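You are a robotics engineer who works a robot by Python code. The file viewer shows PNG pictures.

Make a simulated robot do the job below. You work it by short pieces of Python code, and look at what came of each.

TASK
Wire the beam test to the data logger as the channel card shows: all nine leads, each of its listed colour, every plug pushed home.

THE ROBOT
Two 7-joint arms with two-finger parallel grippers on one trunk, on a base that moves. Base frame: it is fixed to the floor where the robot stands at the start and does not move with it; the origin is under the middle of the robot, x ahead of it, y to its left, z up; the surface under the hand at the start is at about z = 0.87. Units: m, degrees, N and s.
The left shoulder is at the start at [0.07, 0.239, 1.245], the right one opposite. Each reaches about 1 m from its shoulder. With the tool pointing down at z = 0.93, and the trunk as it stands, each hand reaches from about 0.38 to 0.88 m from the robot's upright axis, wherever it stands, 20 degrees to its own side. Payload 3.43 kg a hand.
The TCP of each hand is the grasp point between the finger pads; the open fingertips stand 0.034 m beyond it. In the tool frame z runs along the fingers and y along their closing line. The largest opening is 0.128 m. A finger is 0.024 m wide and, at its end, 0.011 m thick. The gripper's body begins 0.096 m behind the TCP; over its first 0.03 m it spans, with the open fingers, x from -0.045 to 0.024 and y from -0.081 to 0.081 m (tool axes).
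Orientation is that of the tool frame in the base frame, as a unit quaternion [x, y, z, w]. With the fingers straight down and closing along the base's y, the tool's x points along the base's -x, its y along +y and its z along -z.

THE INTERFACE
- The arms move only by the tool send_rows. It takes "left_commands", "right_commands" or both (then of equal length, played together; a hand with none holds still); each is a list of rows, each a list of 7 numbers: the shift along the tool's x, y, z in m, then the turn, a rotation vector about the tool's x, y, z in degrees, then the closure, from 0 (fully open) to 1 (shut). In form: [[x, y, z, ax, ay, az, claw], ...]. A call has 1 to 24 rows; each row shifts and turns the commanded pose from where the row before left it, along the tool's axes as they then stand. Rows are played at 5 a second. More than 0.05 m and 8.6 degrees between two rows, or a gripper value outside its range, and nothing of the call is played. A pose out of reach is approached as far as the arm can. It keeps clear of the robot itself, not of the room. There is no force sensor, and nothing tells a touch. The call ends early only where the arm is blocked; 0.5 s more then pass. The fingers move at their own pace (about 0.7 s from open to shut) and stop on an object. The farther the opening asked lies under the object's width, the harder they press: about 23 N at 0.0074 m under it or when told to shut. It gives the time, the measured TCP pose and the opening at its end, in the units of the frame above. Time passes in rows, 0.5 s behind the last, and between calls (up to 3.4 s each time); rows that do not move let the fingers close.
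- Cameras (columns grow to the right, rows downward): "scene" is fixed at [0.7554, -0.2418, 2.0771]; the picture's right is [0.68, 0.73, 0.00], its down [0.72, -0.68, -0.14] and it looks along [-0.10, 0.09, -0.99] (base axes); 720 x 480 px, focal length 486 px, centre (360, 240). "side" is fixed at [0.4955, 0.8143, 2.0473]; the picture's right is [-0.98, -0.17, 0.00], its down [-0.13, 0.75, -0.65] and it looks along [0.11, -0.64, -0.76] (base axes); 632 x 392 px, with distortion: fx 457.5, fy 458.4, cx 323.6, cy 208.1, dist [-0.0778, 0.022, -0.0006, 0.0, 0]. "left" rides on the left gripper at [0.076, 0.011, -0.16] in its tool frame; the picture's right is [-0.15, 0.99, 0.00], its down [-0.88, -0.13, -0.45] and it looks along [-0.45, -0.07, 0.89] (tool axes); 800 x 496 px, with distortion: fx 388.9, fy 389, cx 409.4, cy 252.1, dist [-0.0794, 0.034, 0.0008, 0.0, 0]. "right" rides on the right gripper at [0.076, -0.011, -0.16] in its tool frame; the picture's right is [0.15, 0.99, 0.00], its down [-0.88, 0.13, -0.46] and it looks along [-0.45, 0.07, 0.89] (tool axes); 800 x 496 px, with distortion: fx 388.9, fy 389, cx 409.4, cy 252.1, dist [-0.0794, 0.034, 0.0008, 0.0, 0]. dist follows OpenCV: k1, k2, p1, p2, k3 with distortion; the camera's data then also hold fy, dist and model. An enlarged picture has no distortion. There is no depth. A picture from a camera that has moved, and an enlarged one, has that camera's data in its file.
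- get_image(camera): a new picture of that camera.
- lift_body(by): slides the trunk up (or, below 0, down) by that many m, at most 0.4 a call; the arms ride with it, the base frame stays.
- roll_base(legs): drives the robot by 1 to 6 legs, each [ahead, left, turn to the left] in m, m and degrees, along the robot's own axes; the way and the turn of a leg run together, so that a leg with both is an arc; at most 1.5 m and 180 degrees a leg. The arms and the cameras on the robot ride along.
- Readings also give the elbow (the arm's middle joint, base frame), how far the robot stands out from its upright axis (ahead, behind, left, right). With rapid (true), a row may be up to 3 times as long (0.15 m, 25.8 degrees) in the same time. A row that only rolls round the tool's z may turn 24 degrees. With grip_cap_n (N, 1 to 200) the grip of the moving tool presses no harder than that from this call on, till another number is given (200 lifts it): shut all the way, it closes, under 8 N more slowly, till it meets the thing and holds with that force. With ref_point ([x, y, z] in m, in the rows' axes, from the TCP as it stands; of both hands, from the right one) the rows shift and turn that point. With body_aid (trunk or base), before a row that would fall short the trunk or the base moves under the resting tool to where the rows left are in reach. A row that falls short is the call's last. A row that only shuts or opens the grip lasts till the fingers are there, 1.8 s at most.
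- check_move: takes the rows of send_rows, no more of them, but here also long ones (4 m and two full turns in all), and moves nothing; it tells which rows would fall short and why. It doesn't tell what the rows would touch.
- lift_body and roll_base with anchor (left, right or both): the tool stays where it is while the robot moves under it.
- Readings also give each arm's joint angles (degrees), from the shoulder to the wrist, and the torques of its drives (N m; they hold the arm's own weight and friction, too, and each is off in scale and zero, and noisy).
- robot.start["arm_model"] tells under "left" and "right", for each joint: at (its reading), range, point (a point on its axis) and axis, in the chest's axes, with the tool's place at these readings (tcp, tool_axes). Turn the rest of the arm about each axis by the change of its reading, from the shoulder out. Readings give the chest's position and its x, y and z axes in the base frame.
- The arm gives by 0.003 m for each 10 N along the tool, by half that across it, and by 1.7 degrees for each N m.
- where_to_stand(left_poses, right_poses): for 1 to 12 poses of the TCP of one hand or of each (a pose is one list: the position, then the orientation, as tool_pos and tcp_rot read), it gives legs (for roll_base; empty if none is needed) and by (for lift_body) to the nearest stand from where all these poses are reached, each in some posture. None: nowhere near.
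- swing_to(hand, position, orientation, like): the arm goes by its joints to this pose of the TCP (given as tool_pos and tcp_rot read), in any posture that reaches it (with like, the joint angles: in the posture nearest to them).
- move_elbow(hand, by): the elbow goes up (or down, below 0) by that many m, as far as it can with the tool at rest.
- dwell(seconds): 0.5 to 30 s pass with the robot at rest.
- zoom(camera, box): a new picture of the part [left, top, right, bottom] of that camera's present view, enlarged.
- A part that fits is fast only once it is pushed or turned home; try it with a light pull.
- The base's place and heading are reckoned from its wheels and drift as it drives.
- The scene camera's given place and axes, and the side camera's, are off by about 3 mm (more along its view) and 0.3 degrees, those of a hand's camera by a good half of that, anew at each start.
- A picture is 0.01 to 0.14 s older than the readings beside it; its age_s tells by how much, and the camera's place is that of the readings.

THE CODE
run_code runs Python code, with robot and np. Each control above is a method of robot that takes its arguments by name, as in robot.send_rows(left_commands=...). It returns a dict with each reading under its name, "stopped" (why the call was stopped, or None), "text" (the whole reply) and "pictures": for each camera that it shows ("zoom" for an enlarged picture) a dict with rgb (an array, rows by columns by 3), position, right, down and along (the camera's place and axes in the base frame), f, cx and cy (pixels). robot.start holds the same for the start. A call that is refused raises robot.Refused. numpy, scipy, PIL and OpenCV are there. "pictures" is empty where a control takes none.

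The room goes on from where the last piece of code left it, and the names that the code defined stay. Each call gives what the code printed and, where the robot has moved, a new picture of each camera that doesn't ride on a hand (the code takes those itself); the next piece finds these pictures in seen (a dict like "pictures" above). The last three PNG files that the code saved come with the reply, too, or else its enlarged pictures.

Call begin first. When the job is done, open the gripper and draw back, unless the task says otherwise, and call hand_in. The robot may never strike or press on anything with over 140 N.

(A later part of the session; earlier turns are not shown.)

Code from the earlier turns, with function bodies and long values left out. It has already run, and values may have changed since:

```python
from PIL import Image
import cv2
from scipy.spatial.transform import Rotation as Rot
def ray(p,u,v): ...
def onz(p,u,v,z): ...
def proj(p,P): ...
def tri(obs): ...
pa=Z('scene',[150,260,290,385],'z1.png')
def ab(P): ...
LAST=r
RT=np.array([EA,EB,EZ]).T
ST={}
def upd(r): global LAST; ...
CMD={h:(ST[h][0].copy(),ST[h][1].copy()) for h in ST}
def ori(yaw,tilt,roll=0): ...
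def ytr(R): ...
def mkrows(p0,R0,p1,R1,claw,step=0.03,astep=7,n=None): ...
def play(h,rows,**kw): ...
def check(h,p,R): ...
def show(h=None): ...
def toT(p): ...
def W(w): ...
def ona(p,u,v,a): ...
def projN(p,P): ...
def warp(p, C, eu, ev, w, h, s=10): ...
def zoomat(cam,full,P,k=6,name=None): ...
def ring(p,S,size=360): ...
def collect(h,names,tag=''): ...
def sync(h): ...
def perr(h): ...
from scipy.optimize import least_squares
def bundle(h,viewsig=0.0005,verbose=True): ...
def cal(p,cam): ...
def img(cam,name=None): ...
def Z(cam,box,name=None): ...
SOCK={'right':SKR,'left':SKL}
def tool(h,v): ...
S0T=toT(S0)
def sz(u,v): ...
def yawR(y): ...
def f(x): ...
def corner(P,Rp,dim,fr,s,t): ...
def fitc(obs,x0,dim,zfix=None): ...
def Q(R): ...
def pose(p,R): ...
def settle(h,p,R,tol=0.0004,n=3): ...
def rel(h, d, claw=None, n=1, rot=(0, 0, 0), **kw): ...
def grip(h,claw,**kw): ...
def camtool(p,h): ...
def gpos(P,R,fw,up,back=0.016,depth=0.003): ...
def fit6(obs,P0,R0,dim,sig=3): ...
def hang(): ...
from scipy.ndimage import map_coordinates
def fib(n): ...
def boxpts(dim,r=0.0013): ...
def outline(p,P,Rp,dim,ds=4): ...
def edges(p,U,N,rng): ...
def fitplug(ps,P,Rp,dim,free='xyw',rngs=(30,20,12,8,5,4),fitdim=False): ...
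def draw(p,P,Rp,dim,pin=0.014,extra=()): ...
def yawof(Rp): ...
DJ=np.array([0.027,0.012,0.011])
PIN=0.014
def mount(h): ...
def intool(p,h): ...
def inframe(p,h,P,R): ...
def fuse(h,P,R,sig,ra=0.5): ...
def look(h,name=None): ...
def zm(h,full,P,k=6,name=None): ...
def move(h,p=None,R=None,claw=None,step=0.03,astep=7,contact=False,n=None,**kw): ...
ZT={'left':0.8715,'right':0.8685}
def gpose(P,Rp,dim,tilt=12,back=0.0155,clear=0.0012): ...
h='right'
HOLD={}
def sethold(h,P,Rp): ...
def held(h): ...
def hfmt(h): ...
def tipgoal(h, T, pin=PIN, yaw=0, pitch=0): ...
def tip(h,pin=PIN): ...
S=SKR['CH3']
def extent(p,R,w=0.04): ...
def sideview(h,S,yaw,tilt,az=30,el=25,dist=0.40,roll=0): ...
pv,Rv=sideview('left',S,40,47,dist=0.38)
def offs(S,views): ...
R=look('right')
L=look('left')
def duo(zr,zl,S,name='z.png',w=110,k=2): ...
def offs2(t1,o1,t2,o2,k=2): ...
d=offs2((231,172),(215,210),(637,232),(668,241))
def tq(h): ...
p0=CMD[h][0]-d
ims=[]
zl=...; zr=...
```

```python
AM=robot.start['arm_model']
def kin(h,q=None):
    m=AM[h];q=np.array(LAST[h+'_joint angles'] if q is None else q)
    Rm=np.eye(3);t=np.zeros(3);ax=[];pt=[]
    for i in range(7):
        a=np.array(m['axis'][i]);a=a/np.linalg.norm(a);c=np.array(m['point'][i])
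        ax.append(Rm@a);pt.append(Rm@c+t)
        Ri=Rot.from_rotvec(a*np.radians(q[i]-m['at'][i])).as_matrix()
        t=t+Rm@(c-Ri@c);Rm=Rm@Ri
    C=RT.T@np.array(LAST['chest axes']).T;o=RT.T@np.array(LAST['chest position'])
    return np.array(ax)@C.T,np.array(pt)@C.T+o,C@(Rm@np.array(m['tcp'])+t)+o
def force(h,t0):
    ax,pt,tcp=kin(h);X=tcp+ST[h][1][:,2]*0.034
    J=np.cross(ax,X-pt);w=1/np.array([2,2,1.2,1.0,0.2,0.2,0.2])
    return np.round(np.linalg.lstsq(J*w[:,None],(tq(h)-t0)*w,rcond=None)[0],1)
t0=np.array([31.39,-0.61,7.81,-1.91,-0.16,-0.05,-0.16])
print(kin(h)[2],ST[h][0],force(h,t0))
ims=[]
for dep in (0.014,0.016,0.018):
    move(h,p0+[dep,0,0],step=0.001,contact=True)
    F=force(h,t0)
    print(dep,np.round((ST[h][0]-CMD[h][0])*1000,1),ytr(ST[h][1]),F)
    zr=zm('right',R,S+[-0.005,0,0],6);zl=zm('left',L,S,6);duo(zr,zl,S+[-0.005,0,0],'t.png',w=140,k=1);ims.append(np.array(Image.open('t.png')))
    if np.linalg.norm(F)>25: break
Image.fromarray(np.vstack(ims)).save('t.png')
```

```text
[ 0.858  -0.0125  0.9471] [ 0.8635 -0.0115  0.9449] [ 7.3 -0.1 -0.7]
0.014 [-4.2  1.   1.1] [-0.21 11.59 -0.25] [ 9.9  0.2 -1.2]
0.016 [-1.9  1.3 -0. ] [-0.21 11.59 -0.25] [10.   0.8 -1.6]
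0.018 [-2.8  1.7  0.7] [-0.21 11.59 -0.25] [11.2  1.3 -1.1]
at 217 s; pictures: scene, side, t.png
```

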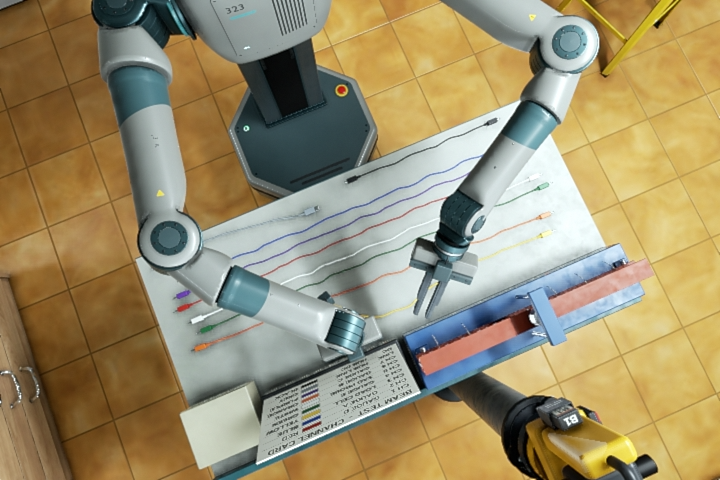

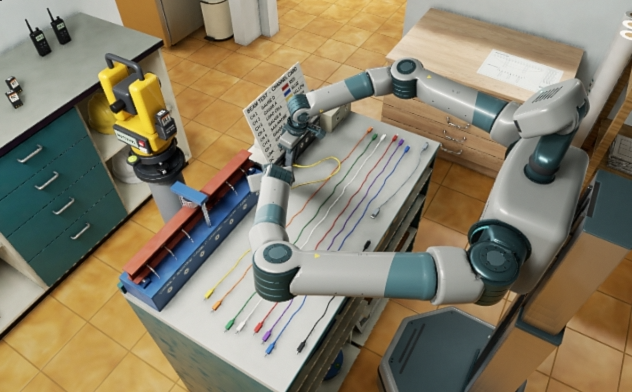

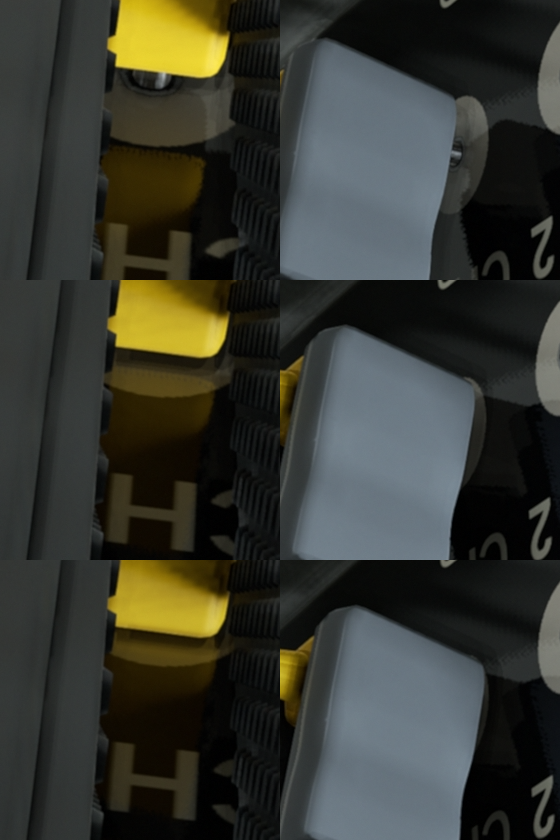

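```python
ims=[]
for dep in (0.0195,0.021):
    move(h,p0+[dep,0,0],step=0.001,contact=True)
    F=force(h,t0)
    print(dep,np.round((ST[h][0]-CMD[h][0])*1000,1),ytr(ST[h][1]),F)
    zr=zm('right',R,S+[-0.005,0,0],6);zl=zm('left',L,S,6);duo(zr,zl,S+[-0.005,0,0],'t.png',w=140,k=1);ims.append(np.array(Image.open('t.png')))
    if np.linalg.norm(F)>22: break
move(h,p0+[0.0155,0,0],step=0.002,contact=True);print(force(h,t0))
zr=zm('right',R,S+[-0.005,0,0],6);zl=zm('left',L,S,6);duo(zr,zl,S+[-0.005,0,0],'t.png',w=140,k=1);ims.append(np.array(Image.open('t.png')))
Image.fromarray(np.vstack(ims)).save('t.png')
```

```text
0.0195 [-4.2  1.8  0.7] [-0.21 11.37 -0.29] [13.6  1.9 -0.9]
0.021 [-5.7  1.8  0.7] [-0.21 11.37 -0.29] [16.6  2.1 -3.2]
[ 7.6  0.  -1. ]
at 219 s; pictures: scene, side, t.png
```

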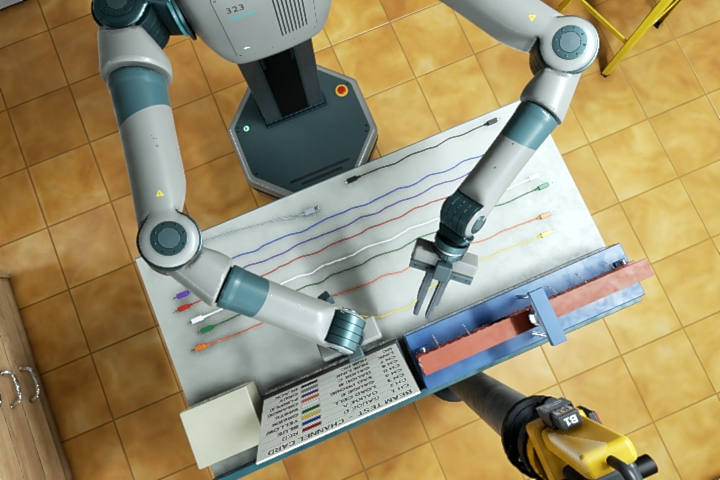

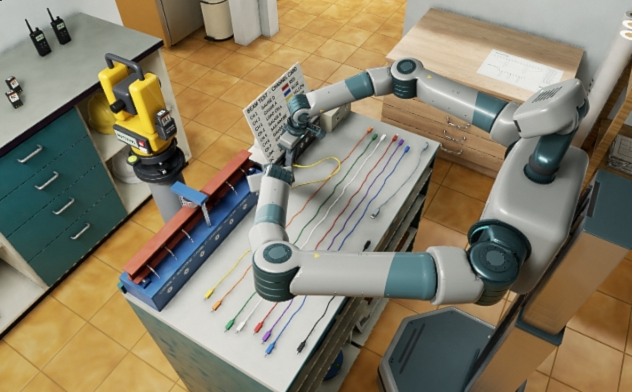

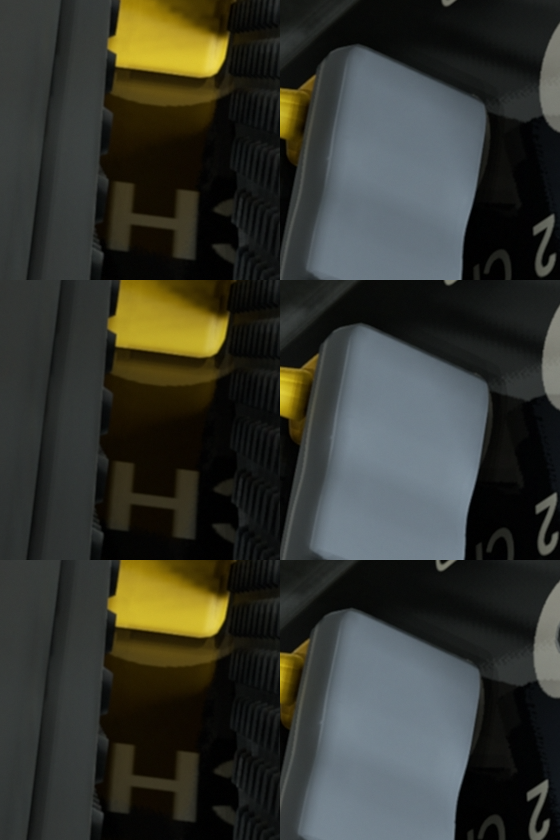

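```python
ims=[]
for dep in (0.012,0.010):
    move(h,p0+[dep,0,0],step=0.001,contact=True);print(dep,force(h,t0))
zr=zm('right',R,S+[-0.005,0,0],6);zl=zm('left',L,S,6);duo(zr,zl,S+[-0.005,0,0],'t.png',w=140,k=1);ims.append(np.array(Image.open('t.png')))
move(h,p0+[0.0195,0,0],step=0.002,contact=True);print(force(h,t0))
move(h,p0+[0.014,0,0],step=0.003,contact=True);print(force(h,t0))
grip(h,W(0.021));show(h)
move(h,CMD[h][0]+[-0.008,0,0.035],step=0.01)
R=look('right');zr=zm('right',R,S+[-0.005,0,0],6);zl=zm('left',L,S,6,'z2.png');duo(zr,zl,S+[-0.005,0,0],'t.png',w=140,k=1);ims.append(np.array(Image.open('t.png')))
Image.fromarray(np.vstack(ims)).save('t.png')
```

```text
0.012 [-3.9 -0.8  0.1]
0.01 [-9.3 -1.5  1.1]
[12.7  1.1 -3. ]
[ 1.5  0.  -1. ]
right [ 0.8669 -0.0119  0.9441] [-0.2  12.15 -0.15] cmd [ 0.8678 -0.0123  0.9439] [ 0.3  12.03  0.09] w 0.0208 q [92.1, 14.5, -107.2, 62.1, -90.0, 68.0, -130.8] elb [ 0.5594 -0.2251  1.2538]
at 225 s; pictures: scene, side, z2.png, t.png
```

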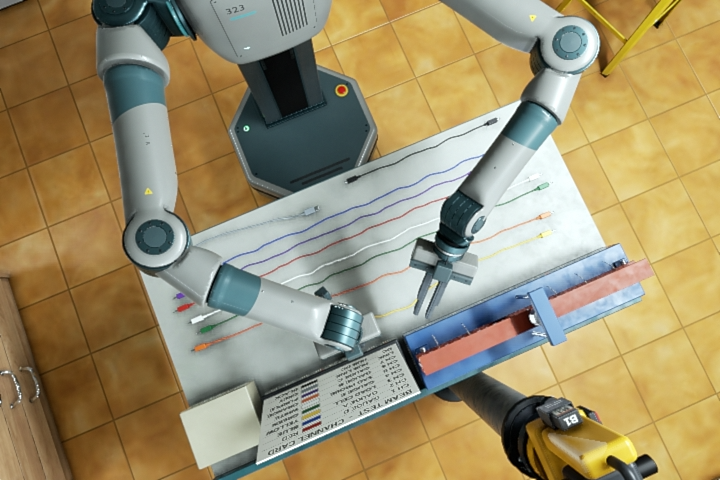

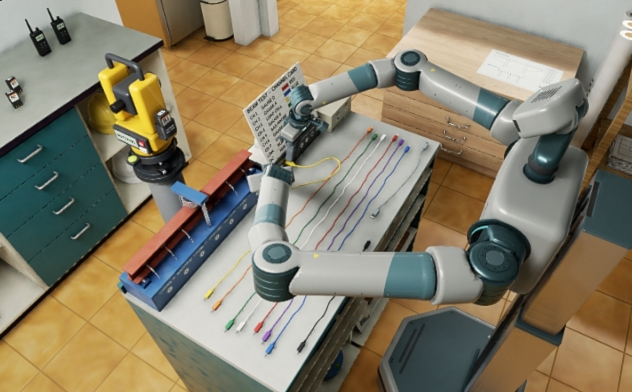

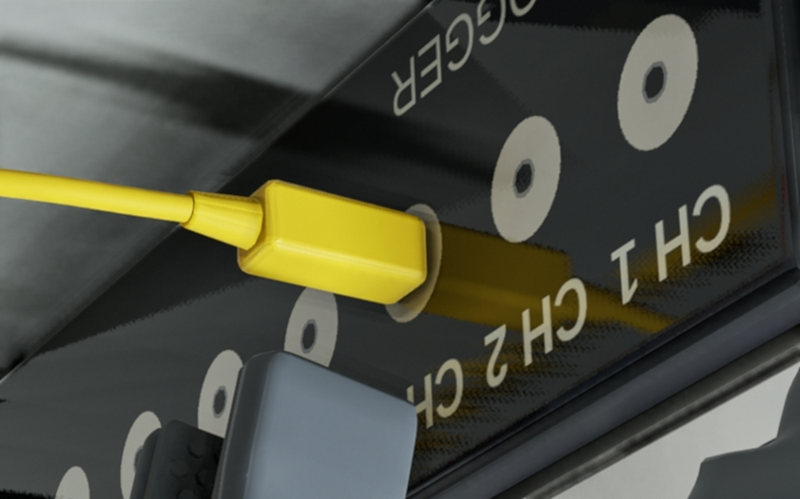

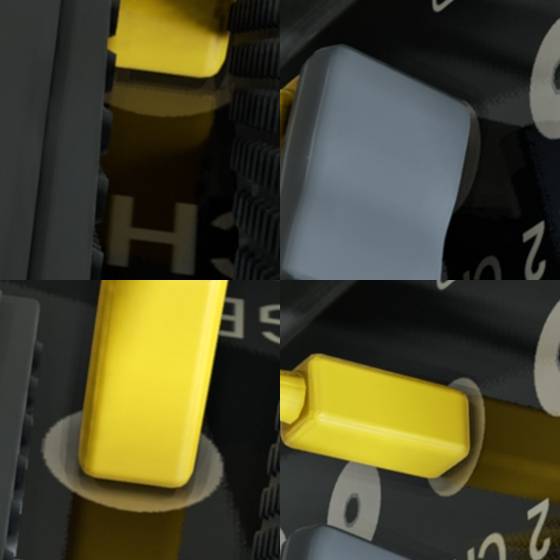

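```python
OTHER={'left':'right','right':'left'}
YOFF={'right':0.0,'left':0.0}
def locate(h,P,yaw,dim,free='xyw',wide=True):
    F=look(h);z=zm(h,F,np.array(P)-yawR(yaw)[:,0]*0.008,5 if wide else 6)
    best=None;Rp=yawR(yaw)
    cands=[(0,0)]
    if wide:
        U,M,N=outline(z,P,Rp,dim);edges(z,U,N,3);sc=[]
        for dw in (-8,-4,0,4,8):
            R2=yawR(yaw+dw);C=P-Rp[:,0]*dim[0]/2+R2[:,0]*dim[0]/2
            U,M,N=outline(z,C,R2,dim,ds=10)
            for dx in np.arange(-0.009,0.0091,0.0005):
                for dy in np.arange(-0.009,0.0091,0.0005):
                    D=Rp@np.array([dx,dy,0]);Uc=U+projN(z,C+D)-projN(z,C)
                    a=np.clip((Uc+N*4).astype(int),0,[799,495]);b=np.clip((Uc-N*4).astype(int),0,[799,495])
                    sc.append((np.minimum(np.linalg.norm(z['lab'][a[:,1],a[:,0]]-z['lab'][b[:,1],b[:,0]],axis=1),20).mean(),C+D,R2))
        _,P,Rp=max(sc,key=lambda s:s[0])
    P,Rp,_,q=fitplug([z],P,Rp,dim,free,rngs=(10,8,5,4))
    return P,Rp,q,z
def pick(h,P,yaw,dim=DJ,tilt=12,opening=None,back=0.0155,pin=PIN,qmin=0.55):
    P=np.array([P[0],P[1],ZT[h]+dim[2]/2]);opening=opening or dim[1]+0.012
    pg,Rg=gpose(P,yawR(yaw),dim,tilt,back)
    move(h,pg+[0,0,0.04],Rg,claw=W(opening+0.016))
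    P,Rp,q,z=locate(h,P,yaw,dim);print('seen',P,round(yawof(Rp),1),round(q,2))
    if q<qmin: Image.fromarray(draw(z,P,Rp,dim,pin)).save('bad.png');raise RuntimeError('poor fit')
    pg,Rg=gpose(P,Rp,dim,tilt,back)
    move(h,pg+[0,0,0.013],Rg,claw=W(opening),step=0.012)
    P,Rp,q,z=locate(h,P,yawof(Rp),dim,wide=False)
    Pa,Ra,_,q=fitplug([z],P,Rp,dim,'xyzw',rngs=(5,4,4));dz=Pa[2]-P[2]
    if q<qmin or abs(dz)>0.004: Image.fromarray(draw(z,Pa,Ra,dim,pin)).save('bad.png');raise RuntimeError('poor fit %s %s'%(q,dz))
    P=(P+Pa)/2
    pg,Rg=gpose(P,Rp,dim,tilt,back)
    move(h,pg+[0,0,0.0003],Rg,step=0.004)
    P,Rp,q,z=locate(h,P,yawof(Rp),dim,wide=False)
    Pa,Ra,_,q=fitplug([z],P,Rp,dim,'xyzw',rngs=(5,4,4))
    sethold(h,(Pa+P)/2,Ra);print('dz',round(dz*1000,1),round((Pa[2]-P[2])*1000,1),hfmt(h),round(q,2))
    i1=draw(z,Pa,Ra,dim,pin)
    if abs(HOLD[h][0][1]-YOFF[h])>0.003 or q<qmin-0.1: Image.fromarray(i1).save('bad.png');raise RuntimeError('off centre')
    grip(h,W(dim[1]+0.004));grip(h,1.0);w=LAST[h+'_gripper_width'];print('width',w)
    t,Rh=HOLD[h];t[1]=YOFF[h];HOLD[h]=(t,ori(0,np.degrees(np.arctan2(Rh[2,0],-Rh[0,0]))).T)
    if abs(w-(dim[1]-0.001))>0.002: raise RuntimeError('odd width')
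    move(h,CMD[h][0]+[0,0,0.05],step=0.012)
    F=look(h);z=zm(h,F,held(h)[0]-held(h)[1][:,0]*0.008,6)
    global PICKIM
    PICKIM=np.hstack([i1[:,220:580],draw(z,*held(h),dim,pin)[:,220:580]])
def hole(p,S,rad=0.0096,rng=40):
    im=warp(p,S,[0,-1,0],[0,0,-1],340,340);g=cv2.GaussianBlur(im.astype(np.float32).mean(2),(0,0),1.5)
    th=np.linspace(0,2*np.pi,120,endpoint=False);c,s=np.cos(th),np.sin(th)
    def sc(x,y,r):
        a=map_coordinates(g,[y+169.5+s*(r-3),x+169.5+c*(r-3)],order=1);b=map_coordinates(g,[y+169.5+s*(r+3),x+169.5+c*(r+3)],order=1)
        return np.sqrt(np.clip(a-b,0,None)).mean()
    r=rad*1e4
    _,x,y=max((sc(x,y,r),x,y) for x in range(-rng,rng+1,2) for y in range(-rng,rng+1,2))
    _,x,y=max((sc(x+i,y+j,r),x+i,y+j) for i in np.arange(-2,2.1,.5) for j in np.arange(-2,2.1,.5))
    return S+np.array([0,-x,-y])/1e4
V={}
def views(h,n,pin=PIN,name='v.png',w=100,k=2):
    o=OTHER[h];S=SOCK[h][n];So=SOCK[o].get(n,S+[0,0,ZT[o]-ZT[h]])
    V['h'],V['n'],V['pin']=h,n,pin;out=[]
    for key,cam,Sx in (('own',h,S),('side',o,So)):
        F=look(cam);p=zm(cam,F,Sx,6);H=hole(p,Sx,rng=40 if key=='own' else 66)
        c=np.round(projN(p,H)).astype(int);org=c-w
        im=cv2.copyMakeBorder(p['rgb'],w,w,w,w,cv2.BORDER_CONSTANT)[c[1]:c[1]+2*w,c[0]:c[0]+2*w]
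        im=cv2.resize(im,None,fx=k,fy=k,interpolation=cv2.INTER_CUBIC).astype(np.float32)
        im=(255*(np.clip(im/np.percentile(im,99.5),0,1))**0.8).astype(np.uint8)
        for t in np.linspace(0,2*np.pi,24,endpoint=False):
            u=(projN(p,H+0.0096*np.array([0,np.cos(t),np.sin(t)]))-org)*k;cv2.circle(im,(int(u[0]),int(u[1])),1,(255,0,255),-1)
        u=(projN(p,H)-org)*k;cv2.circle(im,(int(u[0]),int(u[1])),1,(255,0,255),-1)
        V[key]=(p,H,org,F);out.append(im)
    p,H,org,_=V['own'];dm=tip(h,pin)-H;V['dm']=dm
    for i,key in enumerate(('own','side')):
        p,H,org,_=V[key];u=(projN(p,H+dm)-org)*k;V['u'+key]=u+[i*2*w*k,0]
        cv2.circle(out[i],(int(u[0]),int(u[1])),2,(0,255,0),-1)
    V['k'],V['w']=k,w
    Image.fromarray(np.hstack(out)).save(name)
    print('model tip-hole',np.round(dm*1000,2),'marks',V['uown'].round(),V['uside'].round(),'hole shift',np.round((V['own'][1]-S)*1000,1))
def click(t1,t2):
    k,w=V['k'],V['w'];obs=[(V['own'],np.array(t1)/k),(V['side'],(np.array(t2)-[2*w*k,0])/k)]
    s=least_squares(lambda d:np.concatenate([projN(p,H+d)-org-u for (p,H,org,_),u in obs]),V['dm'],x_scale=.001)
    print('tip-hole',np.round(s.x*1000,2),'minus model',np.round((s.x-V['dm'])*1000,2),'res',np.round(s.fun,1));return s.x
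def present(h,n,pin=PIN,gap=0.005,over=0.028,view=True,**kw):
    S=SOCK[h][n]
    move(h,*tipgoal(h,S+[-0.015,0,over],pin),step=0.015,astep=5)
    look(h)
    move(h,*tipgoal(h,S+[-gap-0.002,0,0.004],pin),step=0.008)
    if view:
        o=OTHER[h];move(o,*sideview(o,S,40,47,dist=0.38),claw=W(0.015))
    look(h)
    move(h,*tipgoal(h,S+[-gap,0,0],pin),step=0.003)
    views(h,n,pin)
def insert(d,fmin=15.5,first=0.005,f1=6.5,rel_open=0.009):
    h,n,pin=V['h'],V['n'],V['pin'];S=SOCK[h][n]
    p0=CMD[h][0]-d
    move(h,p0+[-0.002,0,0],step=0.002,contact=True);ta=tq(h)
    move(h,p0+[-0.001,0,0],step=0.002,contact=True);t0=(tq(h)+ta)/2
    V['p0'],V['t0']=p0,t0
    move(h,p0+[first,0,0],step=0.0015,contact=True);F=force(h,t0);log=[(first*1000,F)]
    if F[0]>f1:
        move(h,p0+[-0.004,0,0],step=0.003,contact=True);views(h,n,pin);raise RuntimeError('pin did not enter %s'%F)
    dep=first
    for dep in [pin-0.004,pin,pin+0.002,pin+0.004,pin+0.0055,pin+0.007,pin+0.0085,pin+0.010]:
        if dep<=first: continue
        move(h,p0+[dep,0,0],step=0.0015,contact=True);F=force(h,t0);log.append((round(dep*1000,1),F))
        if (dep>=pin+0.0069 and F[0]>fmin) or np.linalg.norm(F)>26: break
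    print(' '.join('%s:%s'%(a,list(map(float,b))) for a,b in log))
    move(h,p0+[pin,0,0],step=0.003,contact=True);F=force(h,t0);print('at rest',F)
    if F[0]>6: raise RuntimeError('not home')
    grip(h,W(LAST[h+'_gripper_width']+rel_open))
    move(h,CMD[h][0]+[-0.006,0,0.04],step=0.01)
    o=OTHER[h];a=zm(h,look(h),S+[-0.01,0,0],6);b=zm(o,look(o),V['side'][1]+[-0.015,0,0],6)
    Image.fromarray(np.hstack([a['rgb'][70:430,220:580],b['rgb'][70:430,180:620]])).save('done_%s.png'%n)
PL={c:onz(S0T,*uv,0.876) for c,uv in dict(orange=(205,347.5),green=(205.5,329.5),white=(197,319.5),red=(183,307.5),purple=(182,294.5),blue=(187,277.5)).items()}
paT=toT(pa)
PR={}
for c,(f_,r_) in dict(blue=((213,74),(256,61)),purple=((193,141),(237,125)),red=((197,191),(240,177)),white=((251,237),(295,221)),green=((286,274),(329,258)),orange=((263,343),(306,329)),yellow=((267,428),(311,414))).items():
    a,b=onz(paT,*f_,0.879),onz(paT,*r_,0.879);PR[c]=(a,np.degrees(np.arctan2(*(a-b)[1::-1])));print(c,PR[c])
```

```text
blue (array([ 0.5595, -0.3445,  0.879 ]), np.float64(-95.86490699764812))
purple (array([ 0.5947, -0.3709,  0.879 ]), np.float64(-92.69319763429053))
red (array([ 0.6254, -0.3793,  0.879 ]), np.float64(-94.75892257039705))
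white (array([ 0.6659, -0.3577,  0.879 ]), np.float64(-92.85304670009569))
green (array([ 0.6962, -0.3453,  0.879 ]), np.float64(-92.48634084187421))
orange (array([ 0.7307, -0.3734,  0.879 ]), np.float64(-94.9730417750042))
yellow (array([ 0.7805, -0.3892,  0.879 ]), np.float64(-95.46355732755832))
at 225 s; pictures: none, as the robot has not moved
```

```python
def right_end(c,n):
    P,yw=PR[c];P=P+[0.001,-0.002,0]
    move('right',[0.79,CMD['right'][0][1]-0.03,1.0],ori(-10,12))
    move('right',[P[0]+0.01,-0.28,0.99],ori(-70,12))
    pick('right',P,yw+1.5)
    Image.fromarray(PICKIM).save('pick.png')
    move('right',[min(P[0]+0.05,0.79),-0.31,0.975],ori(-45,12),step=0.012,astep=5)
    move('right',[0.815,-0.225,0.98],ori(0,12),step=0.012,astep=5)
    present('right',n)
move('left',CMD['left'][0]+[-0.03,0.03,0.01])
right_end('orange','CH6')
```

```text
seen [ 0.7315 -0.3752  0.874 ] -92.1 0.88
dz 1.3 0.6 hold [-14.23  -0.02  35.5 ] mm, pitch 12.05, yaw 0.20 0.81
width 0.0112
model tip-hole [-4.91 -0.71 -1.02] marks [199. 108.] [538. 178.] hole shift [0.  0.1 0.9]
at 249 s; pictures: scene, side, pick.png, v.png
```

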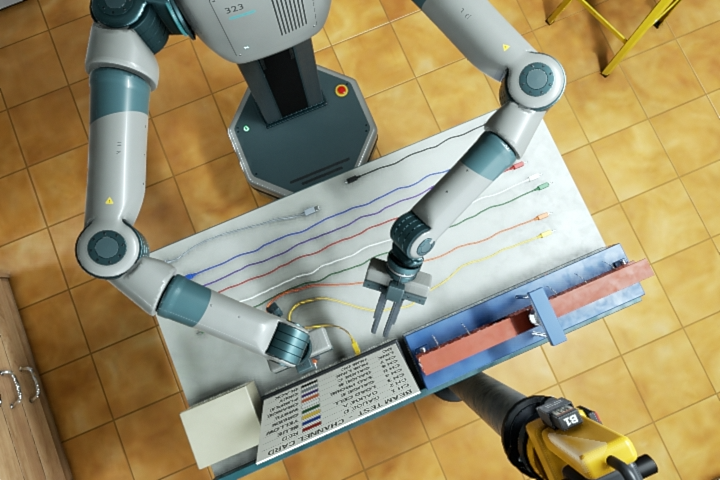

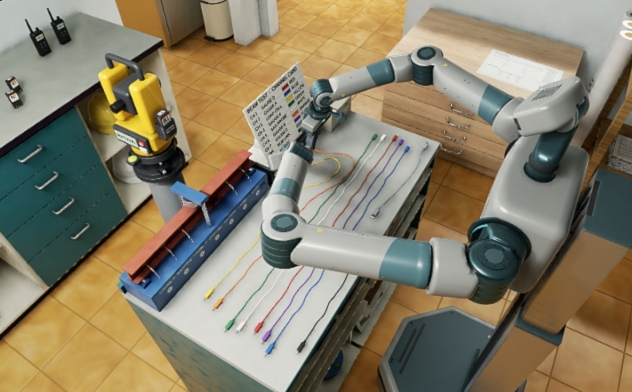

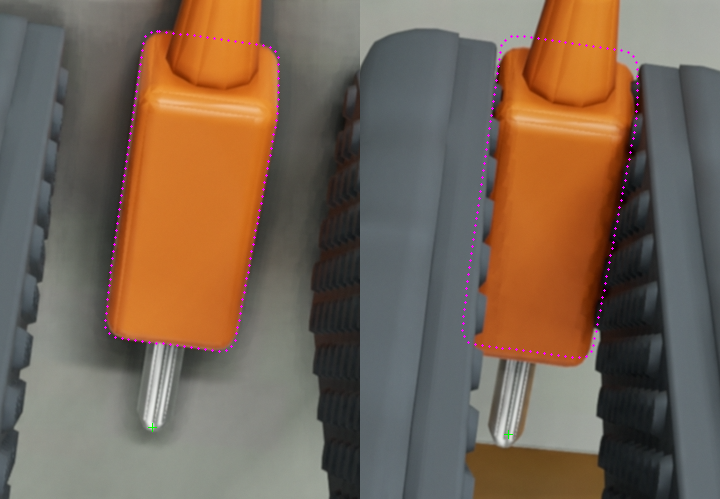

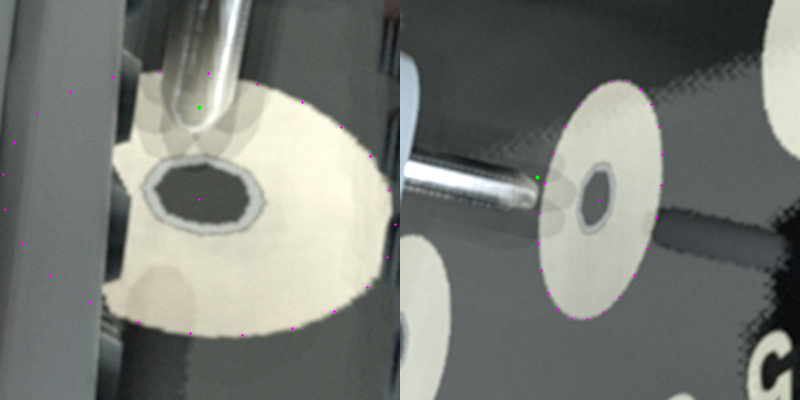

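```python
def click(t1,o1,t2,o2):
    k=V['k'];obs=[(V['own'],(np.array(t1)-o1)/k),(V['side'],(np.array(t2)-o2)/k)]
    s=least_squares(lambda d:np.concatenate([projN(p,H+d)-projN(p,H)-u for (p,H,org,_),u in obs]),V['dm'],x_scale=.001)
    print('tip-hole',np.round(s.x*1000,2),'minus model',np.round((s.x-V['dm'])*1000,2),'res',np.round(s.fun,1));return s.x
insert(click((191,126),(203,195),(537,193),(596,197)))
```

```text
tip-hole [-4.48 -1.15  0.26] minus model [ 0.43 -0.44  1.28] res [ 0. -0.  0.  0.]
5.0:[3.0, 0.1, 1.2] 10.0:[4.2, -0.3, 2.0] 14.0:[10.0, -0.8, 1.1] 16.0:[9.7, -0.4, 0.8] 18.0:[11.0, 0.8, -1.4] 19.5:[13.7, -0.2, -0.9] 21.0:[16.8, 0.8, -1.1]
at rest [ 4.2  0.2 -0.9]
at 258 s; pictures: scene, side, done_CH6.png
```

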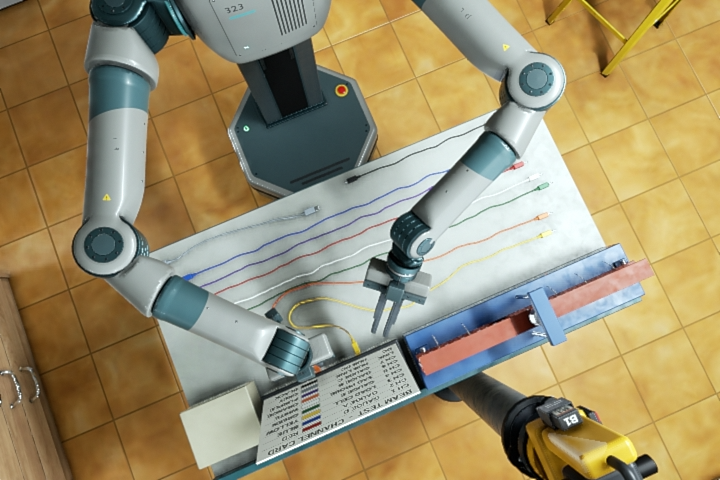

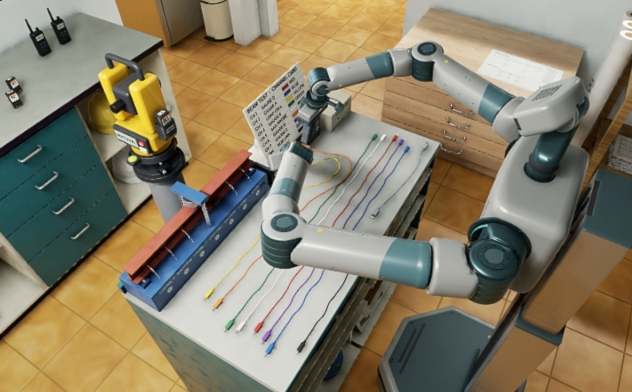

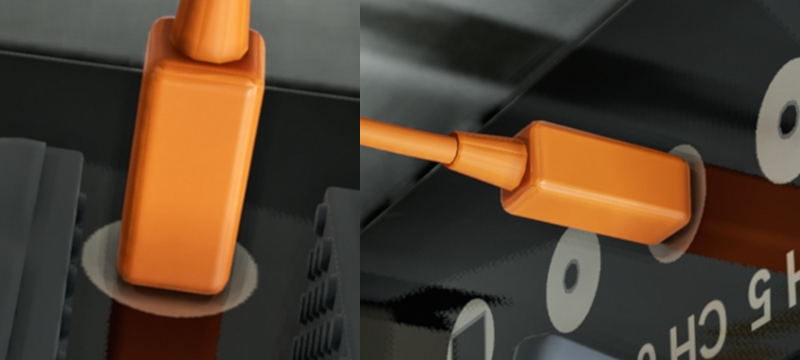

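```python
def aside(): move('left',[0.79,0.28,1.04],ori(-40,47))
aside()
right_end('green','CH4')
```

```text
seen [ 0.6967 -0.3467  0.874 ] -89.6 0.9
dz 1.1 0.2 hold [-14.85   0.08  35.96] mm, pitch 12.23, yaw 0.18 0.85
width 0.011
model tip-hole [-5.08 -0.14 -0.15] marks [210. 120.] [541. 186.] hole shift [ 0.  -0.3  0.3]
at 283 s; pictures: scene, side, pick.png, v.png
```

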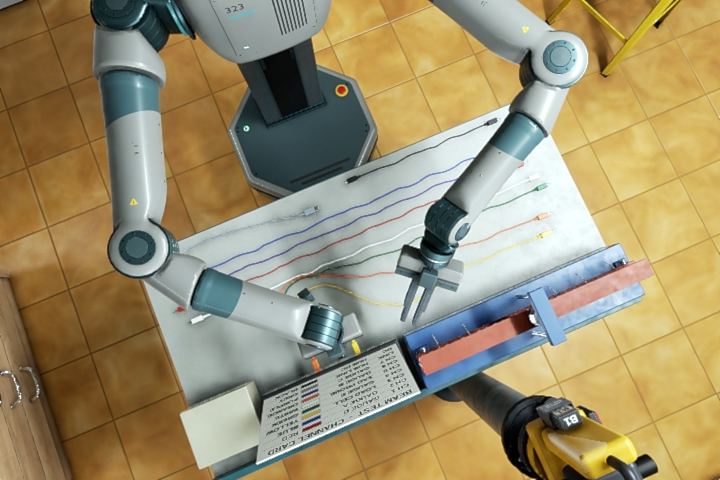

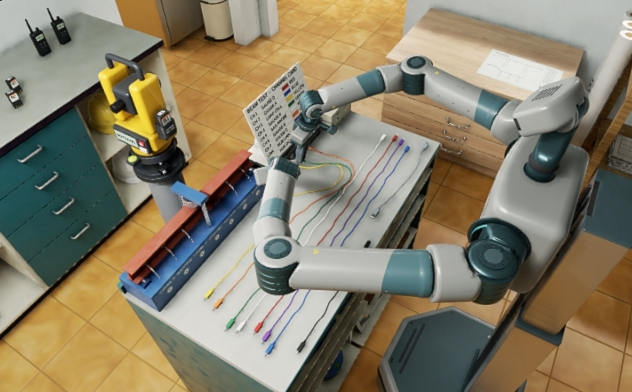

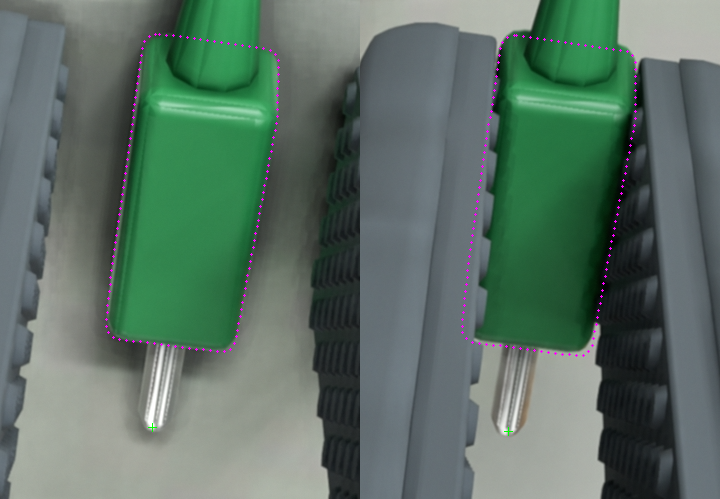

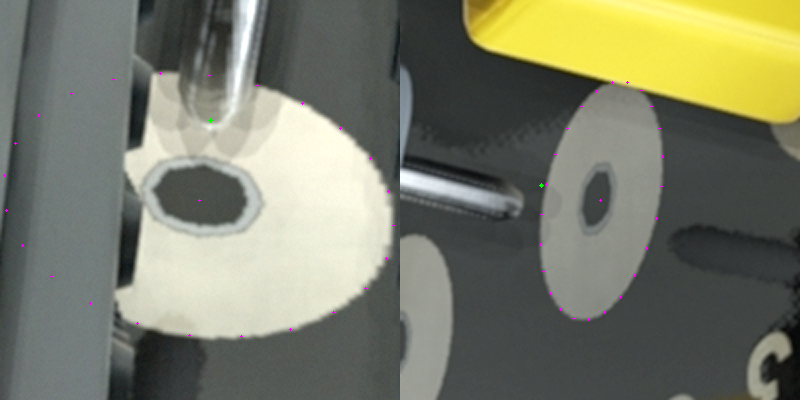

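```python
insert(click((211,123),(201,196),(522,203),(597,199)))
aside()
right_end('white','CH5')
```

```text
tip-hole [-6.35 -0.23  1.83] minus model [-1.27 -0.09  1.98] res [ 0.  -0.5  0.5  0.5]
5.0:[2.7, -0.9, -0.3] 10.0:[4.2, -0.7, -0.1] 14.0:[10.2, 0.1, -1.0] 16.0:[9.7, 0.6, -1.8] 18.0:[9.8, 0.3, -1.8] 19.5:[12.5, -0.4, -1.4] 21.0:[15.1, -0.4, -1.9] 22.5:[20.6, 1.0, -2.5]
at rest [ 1.4 -0.3 -0.2]
seen [ 0.667  -0.3596  0.874 ] -90.0 0.9
dz 2.3 0.9 hold [-14.42   0.6   34.96] mm, pitch 12.10, yaw 0.21 0.82
width 0.0109
model tip-hole [-5.44 -0.63 -0.91] marks [201. 101.] [532. 179.] hole shift [0.  0.2 0.2]
at 319 s; pictures: scene, side, done_CH4.png, pick.png, v.png
```

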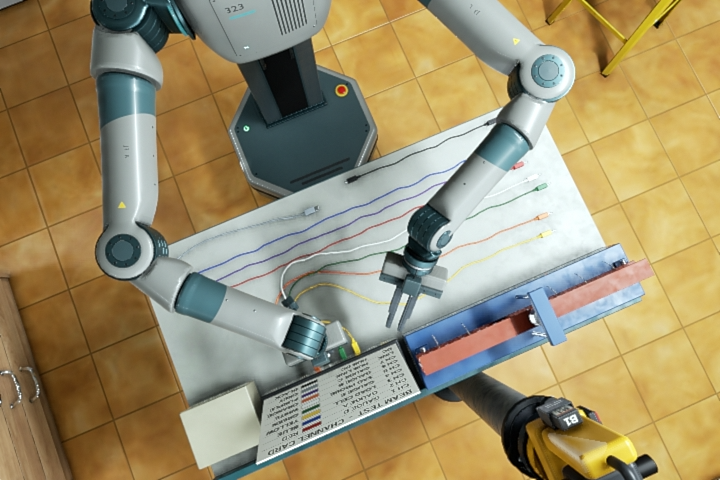

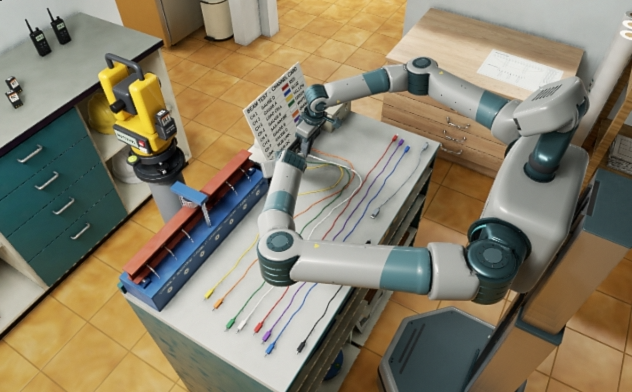

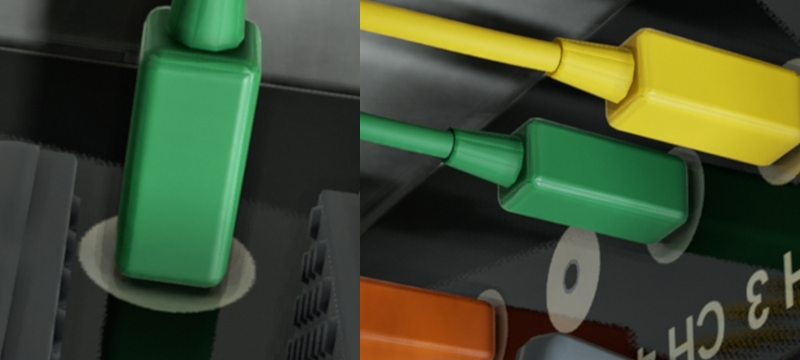

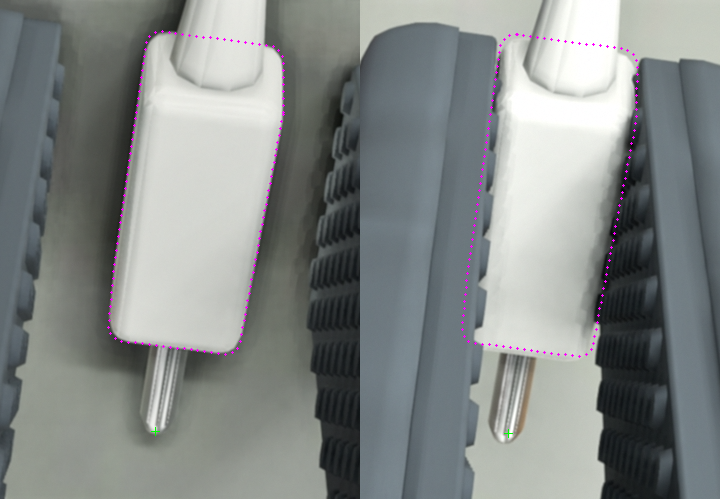

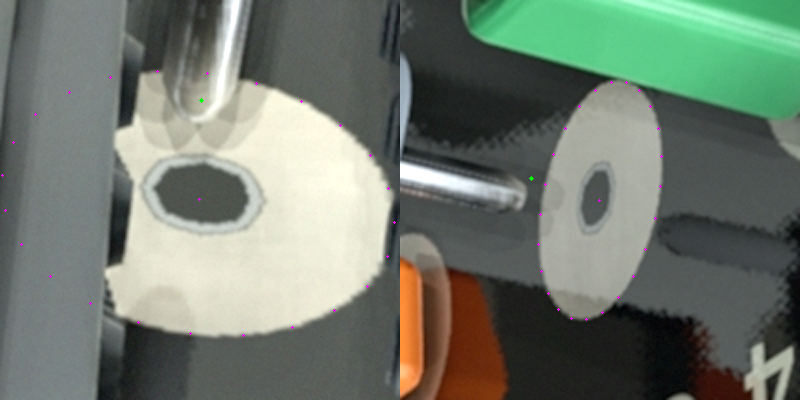

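```python
insert(click((196,117),(202,194),(526,196),(596,197)))
def right_end(c,n):
    P,yw=PR[c];P=P+[0.001,-0.002,0]
    move('right',[0.79,CMD['right'][0][1]-0.03,1.0],ori(-10,12))
    move('right',[P[0]+0.01,-0.28,0.99],ori(-70,12))
    pick('right',P,yw+2.8,opening=0.0215)
    Image.fromarray(PICKIM).save('pick.png')
    move('right',[min(P[0]+0.05,0.79),-0.30,0.985],ori(-45,12),step=0.012,astep=5)
    move('right',[0.815,-0.225,0.985],ori(0,12),step=0.012,astep=5)
    present('right',n,over=0.032)
aside()
right_end('red','CH1')
```

```text
tip-hole [-5.55 -0.94  0.86] minus model [-0.11 -0.31  1.77] res [ 0.  -0.1  0.1  0.2]
5.0:[2.3, 0.3, 2.0] 10.0:[4.3, 1.1, 1.4] 14.0:[10.7, 2.3, -0.9] 16.0:[9.3, 2.5, -1.6] 18.0:[10.6, 1.8, -1.0] 19.5:[14.2, 2.0, -1.3] 21.0:[16.6, 1.9, 0.0]
at rest [ 3.9  2.  -1.3]
seen [ 0.6269 -0.3823  0.874 ] -89.4 0.86
dz 1.0 0.7 hold [-15.05   0.    35.37] mm, pitch 11.93, yaw 0.04 0.8
width 0.0108
model tip-hole [-4.89 -0.08  0.19] marks [211. 127.] [543. 189.] hole shift [ 0.  -0.3 -0.2]
at 355 s; pictures: scene, side, done_CH5.png, pick.png, v.png
```

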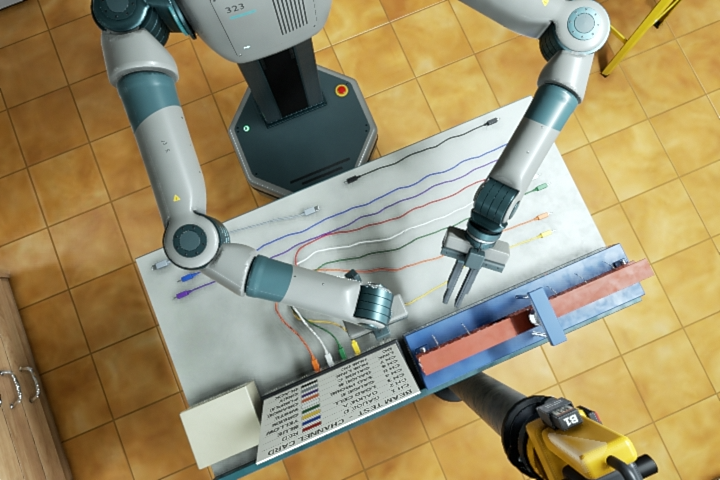

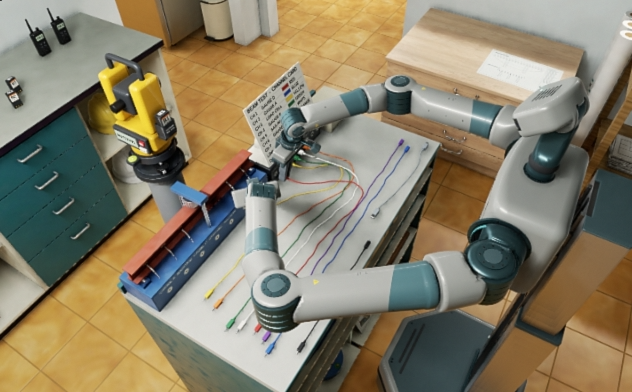

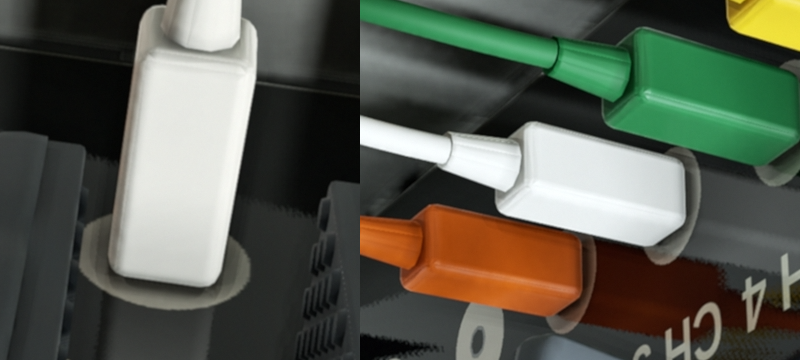

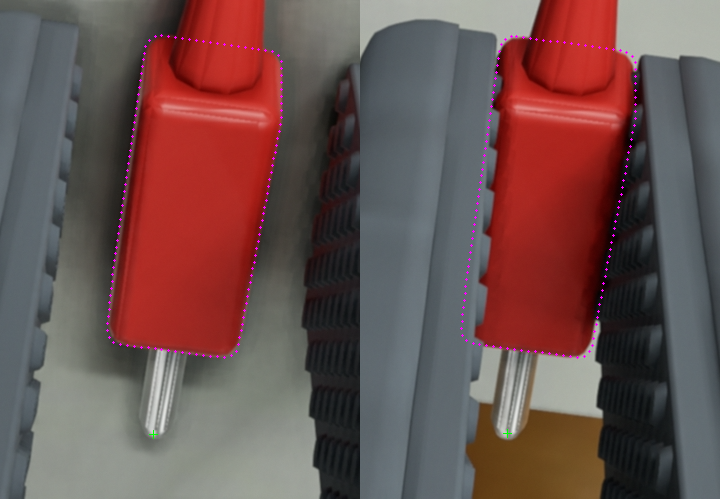

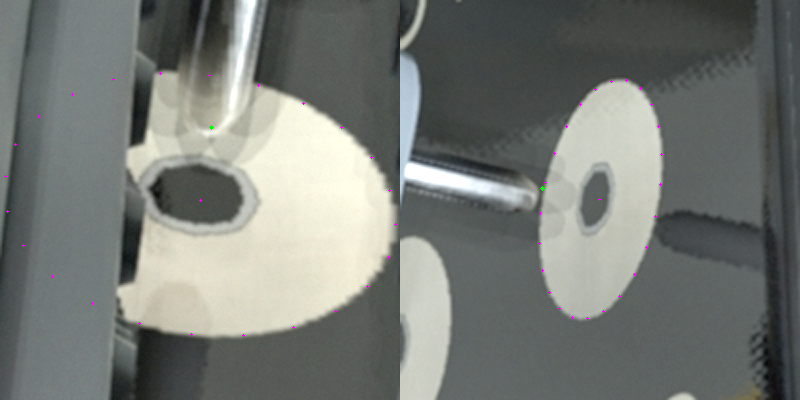

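```python
insert(click((210,130),(199,195),(537,197),(596,198)))
aside()
right_end('purple','CH7')
```

```text
tip-hole [-5.13 -0.05  1.08] minus model [-0.24  0.03  0.9 ] res [-0.  0. -0. -0.]
5.0:[2.9, -0.3, -0.2] 10.0:[4.0, 0.0, 0.1] 14.0:[10.4, 0.8, -0.6] 16.0:[9.3, 1.0, -1.1] 18.0:[11.3, 1.0, -0.7] 19.5:[12.6, 1.4, -1.0] 21.0:[18.7, 2.7, -1.6]
at rest [ 5.   1.1 -0.5]
seen [ 0.596  -0.3733  0.874 ] -89.3 0.85
dz 0.5 0.5 hold [-15.65  -0.02  35.83] mm, pitch 12.30, yaw 0.00 0.81
width 0.0109
model tip-hole [-5.23 -0.66  0.1 ] marks [200. 121.] [536. 191.] hole shift [ 0.   0.5 -0.1]
at 390 s; pictures: scene, side, done_CH1.png, pick.png, v.png
```

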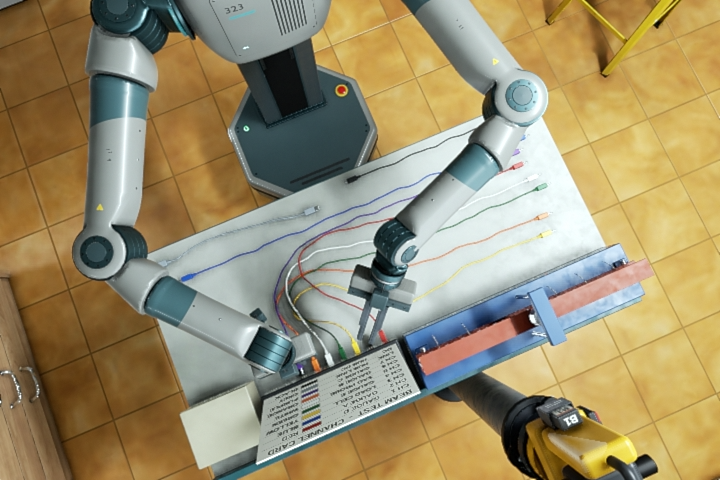

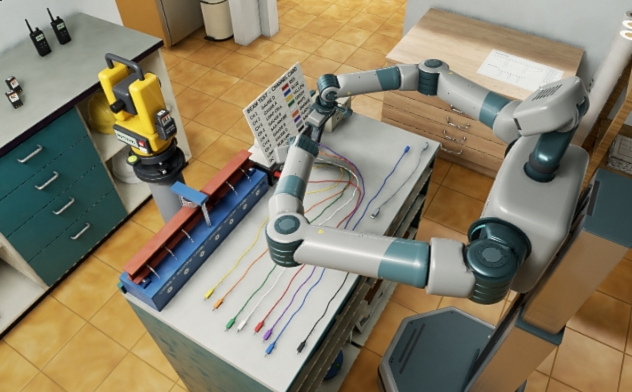

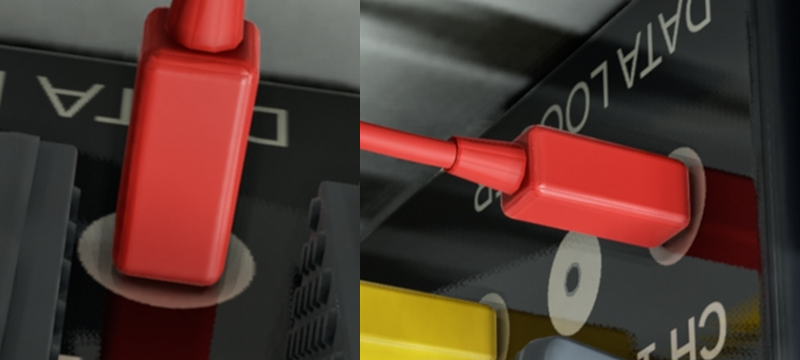

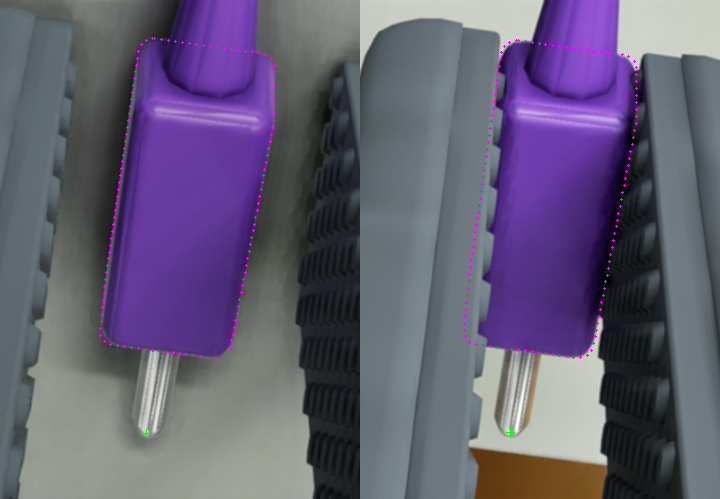

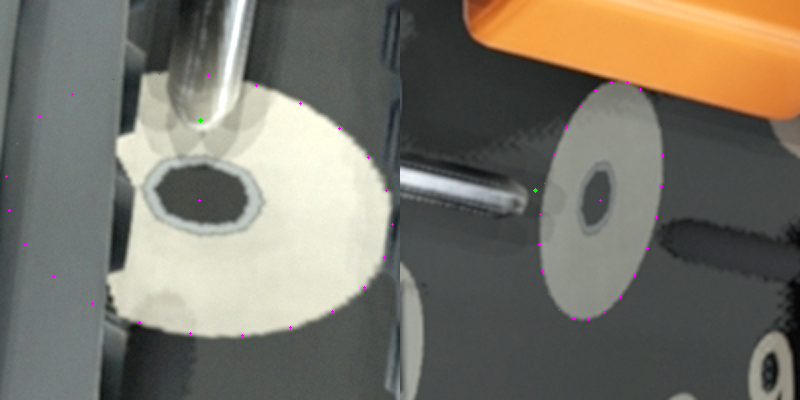

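```python
insert(click((200,124),(202,195),(527,202),(596,198)))
aside()
right_end('blue','CH2')
```

```text
tip-hole [-5.65 -0.76  1.3 ] minus model [-0.42 -0.11  1.2 ] res [-0.   0.2 -0.3 -0.3]
5.0:[1.6, -0.0, -0.3] 10.0:[4.6, 0.7, -0.6] 14.0:[9.4, 0.4, -0.6] 16.0:[11.8, 0.9, -2.1] 18.0:[9.1, 0.9, -1.4] 19.5:[11.5, 1.2, -1.8] 21.0:[14.5, 0.9, -1.7] 22.5:[18.0, 2.0, -1.9]
at rest [ 1.5  0.4 -0.3]
seen [ 0.5602 -0.3479  0.874 ] -89.6 0.87
dz 0.3 0.4 hold [-14.82   0.55  35.7 ] mm, pitch 12.07, yaw -0.37 0.82
width 0.0109
model tip-hole [-4.52  0.53  0.1 ] marks [222. 132.] [550. 185.] hole shift [ 0.  -0.3 -0.4]
at 428 s; pictures: scene, side, done_CH7.png, pick.png, v.png
```

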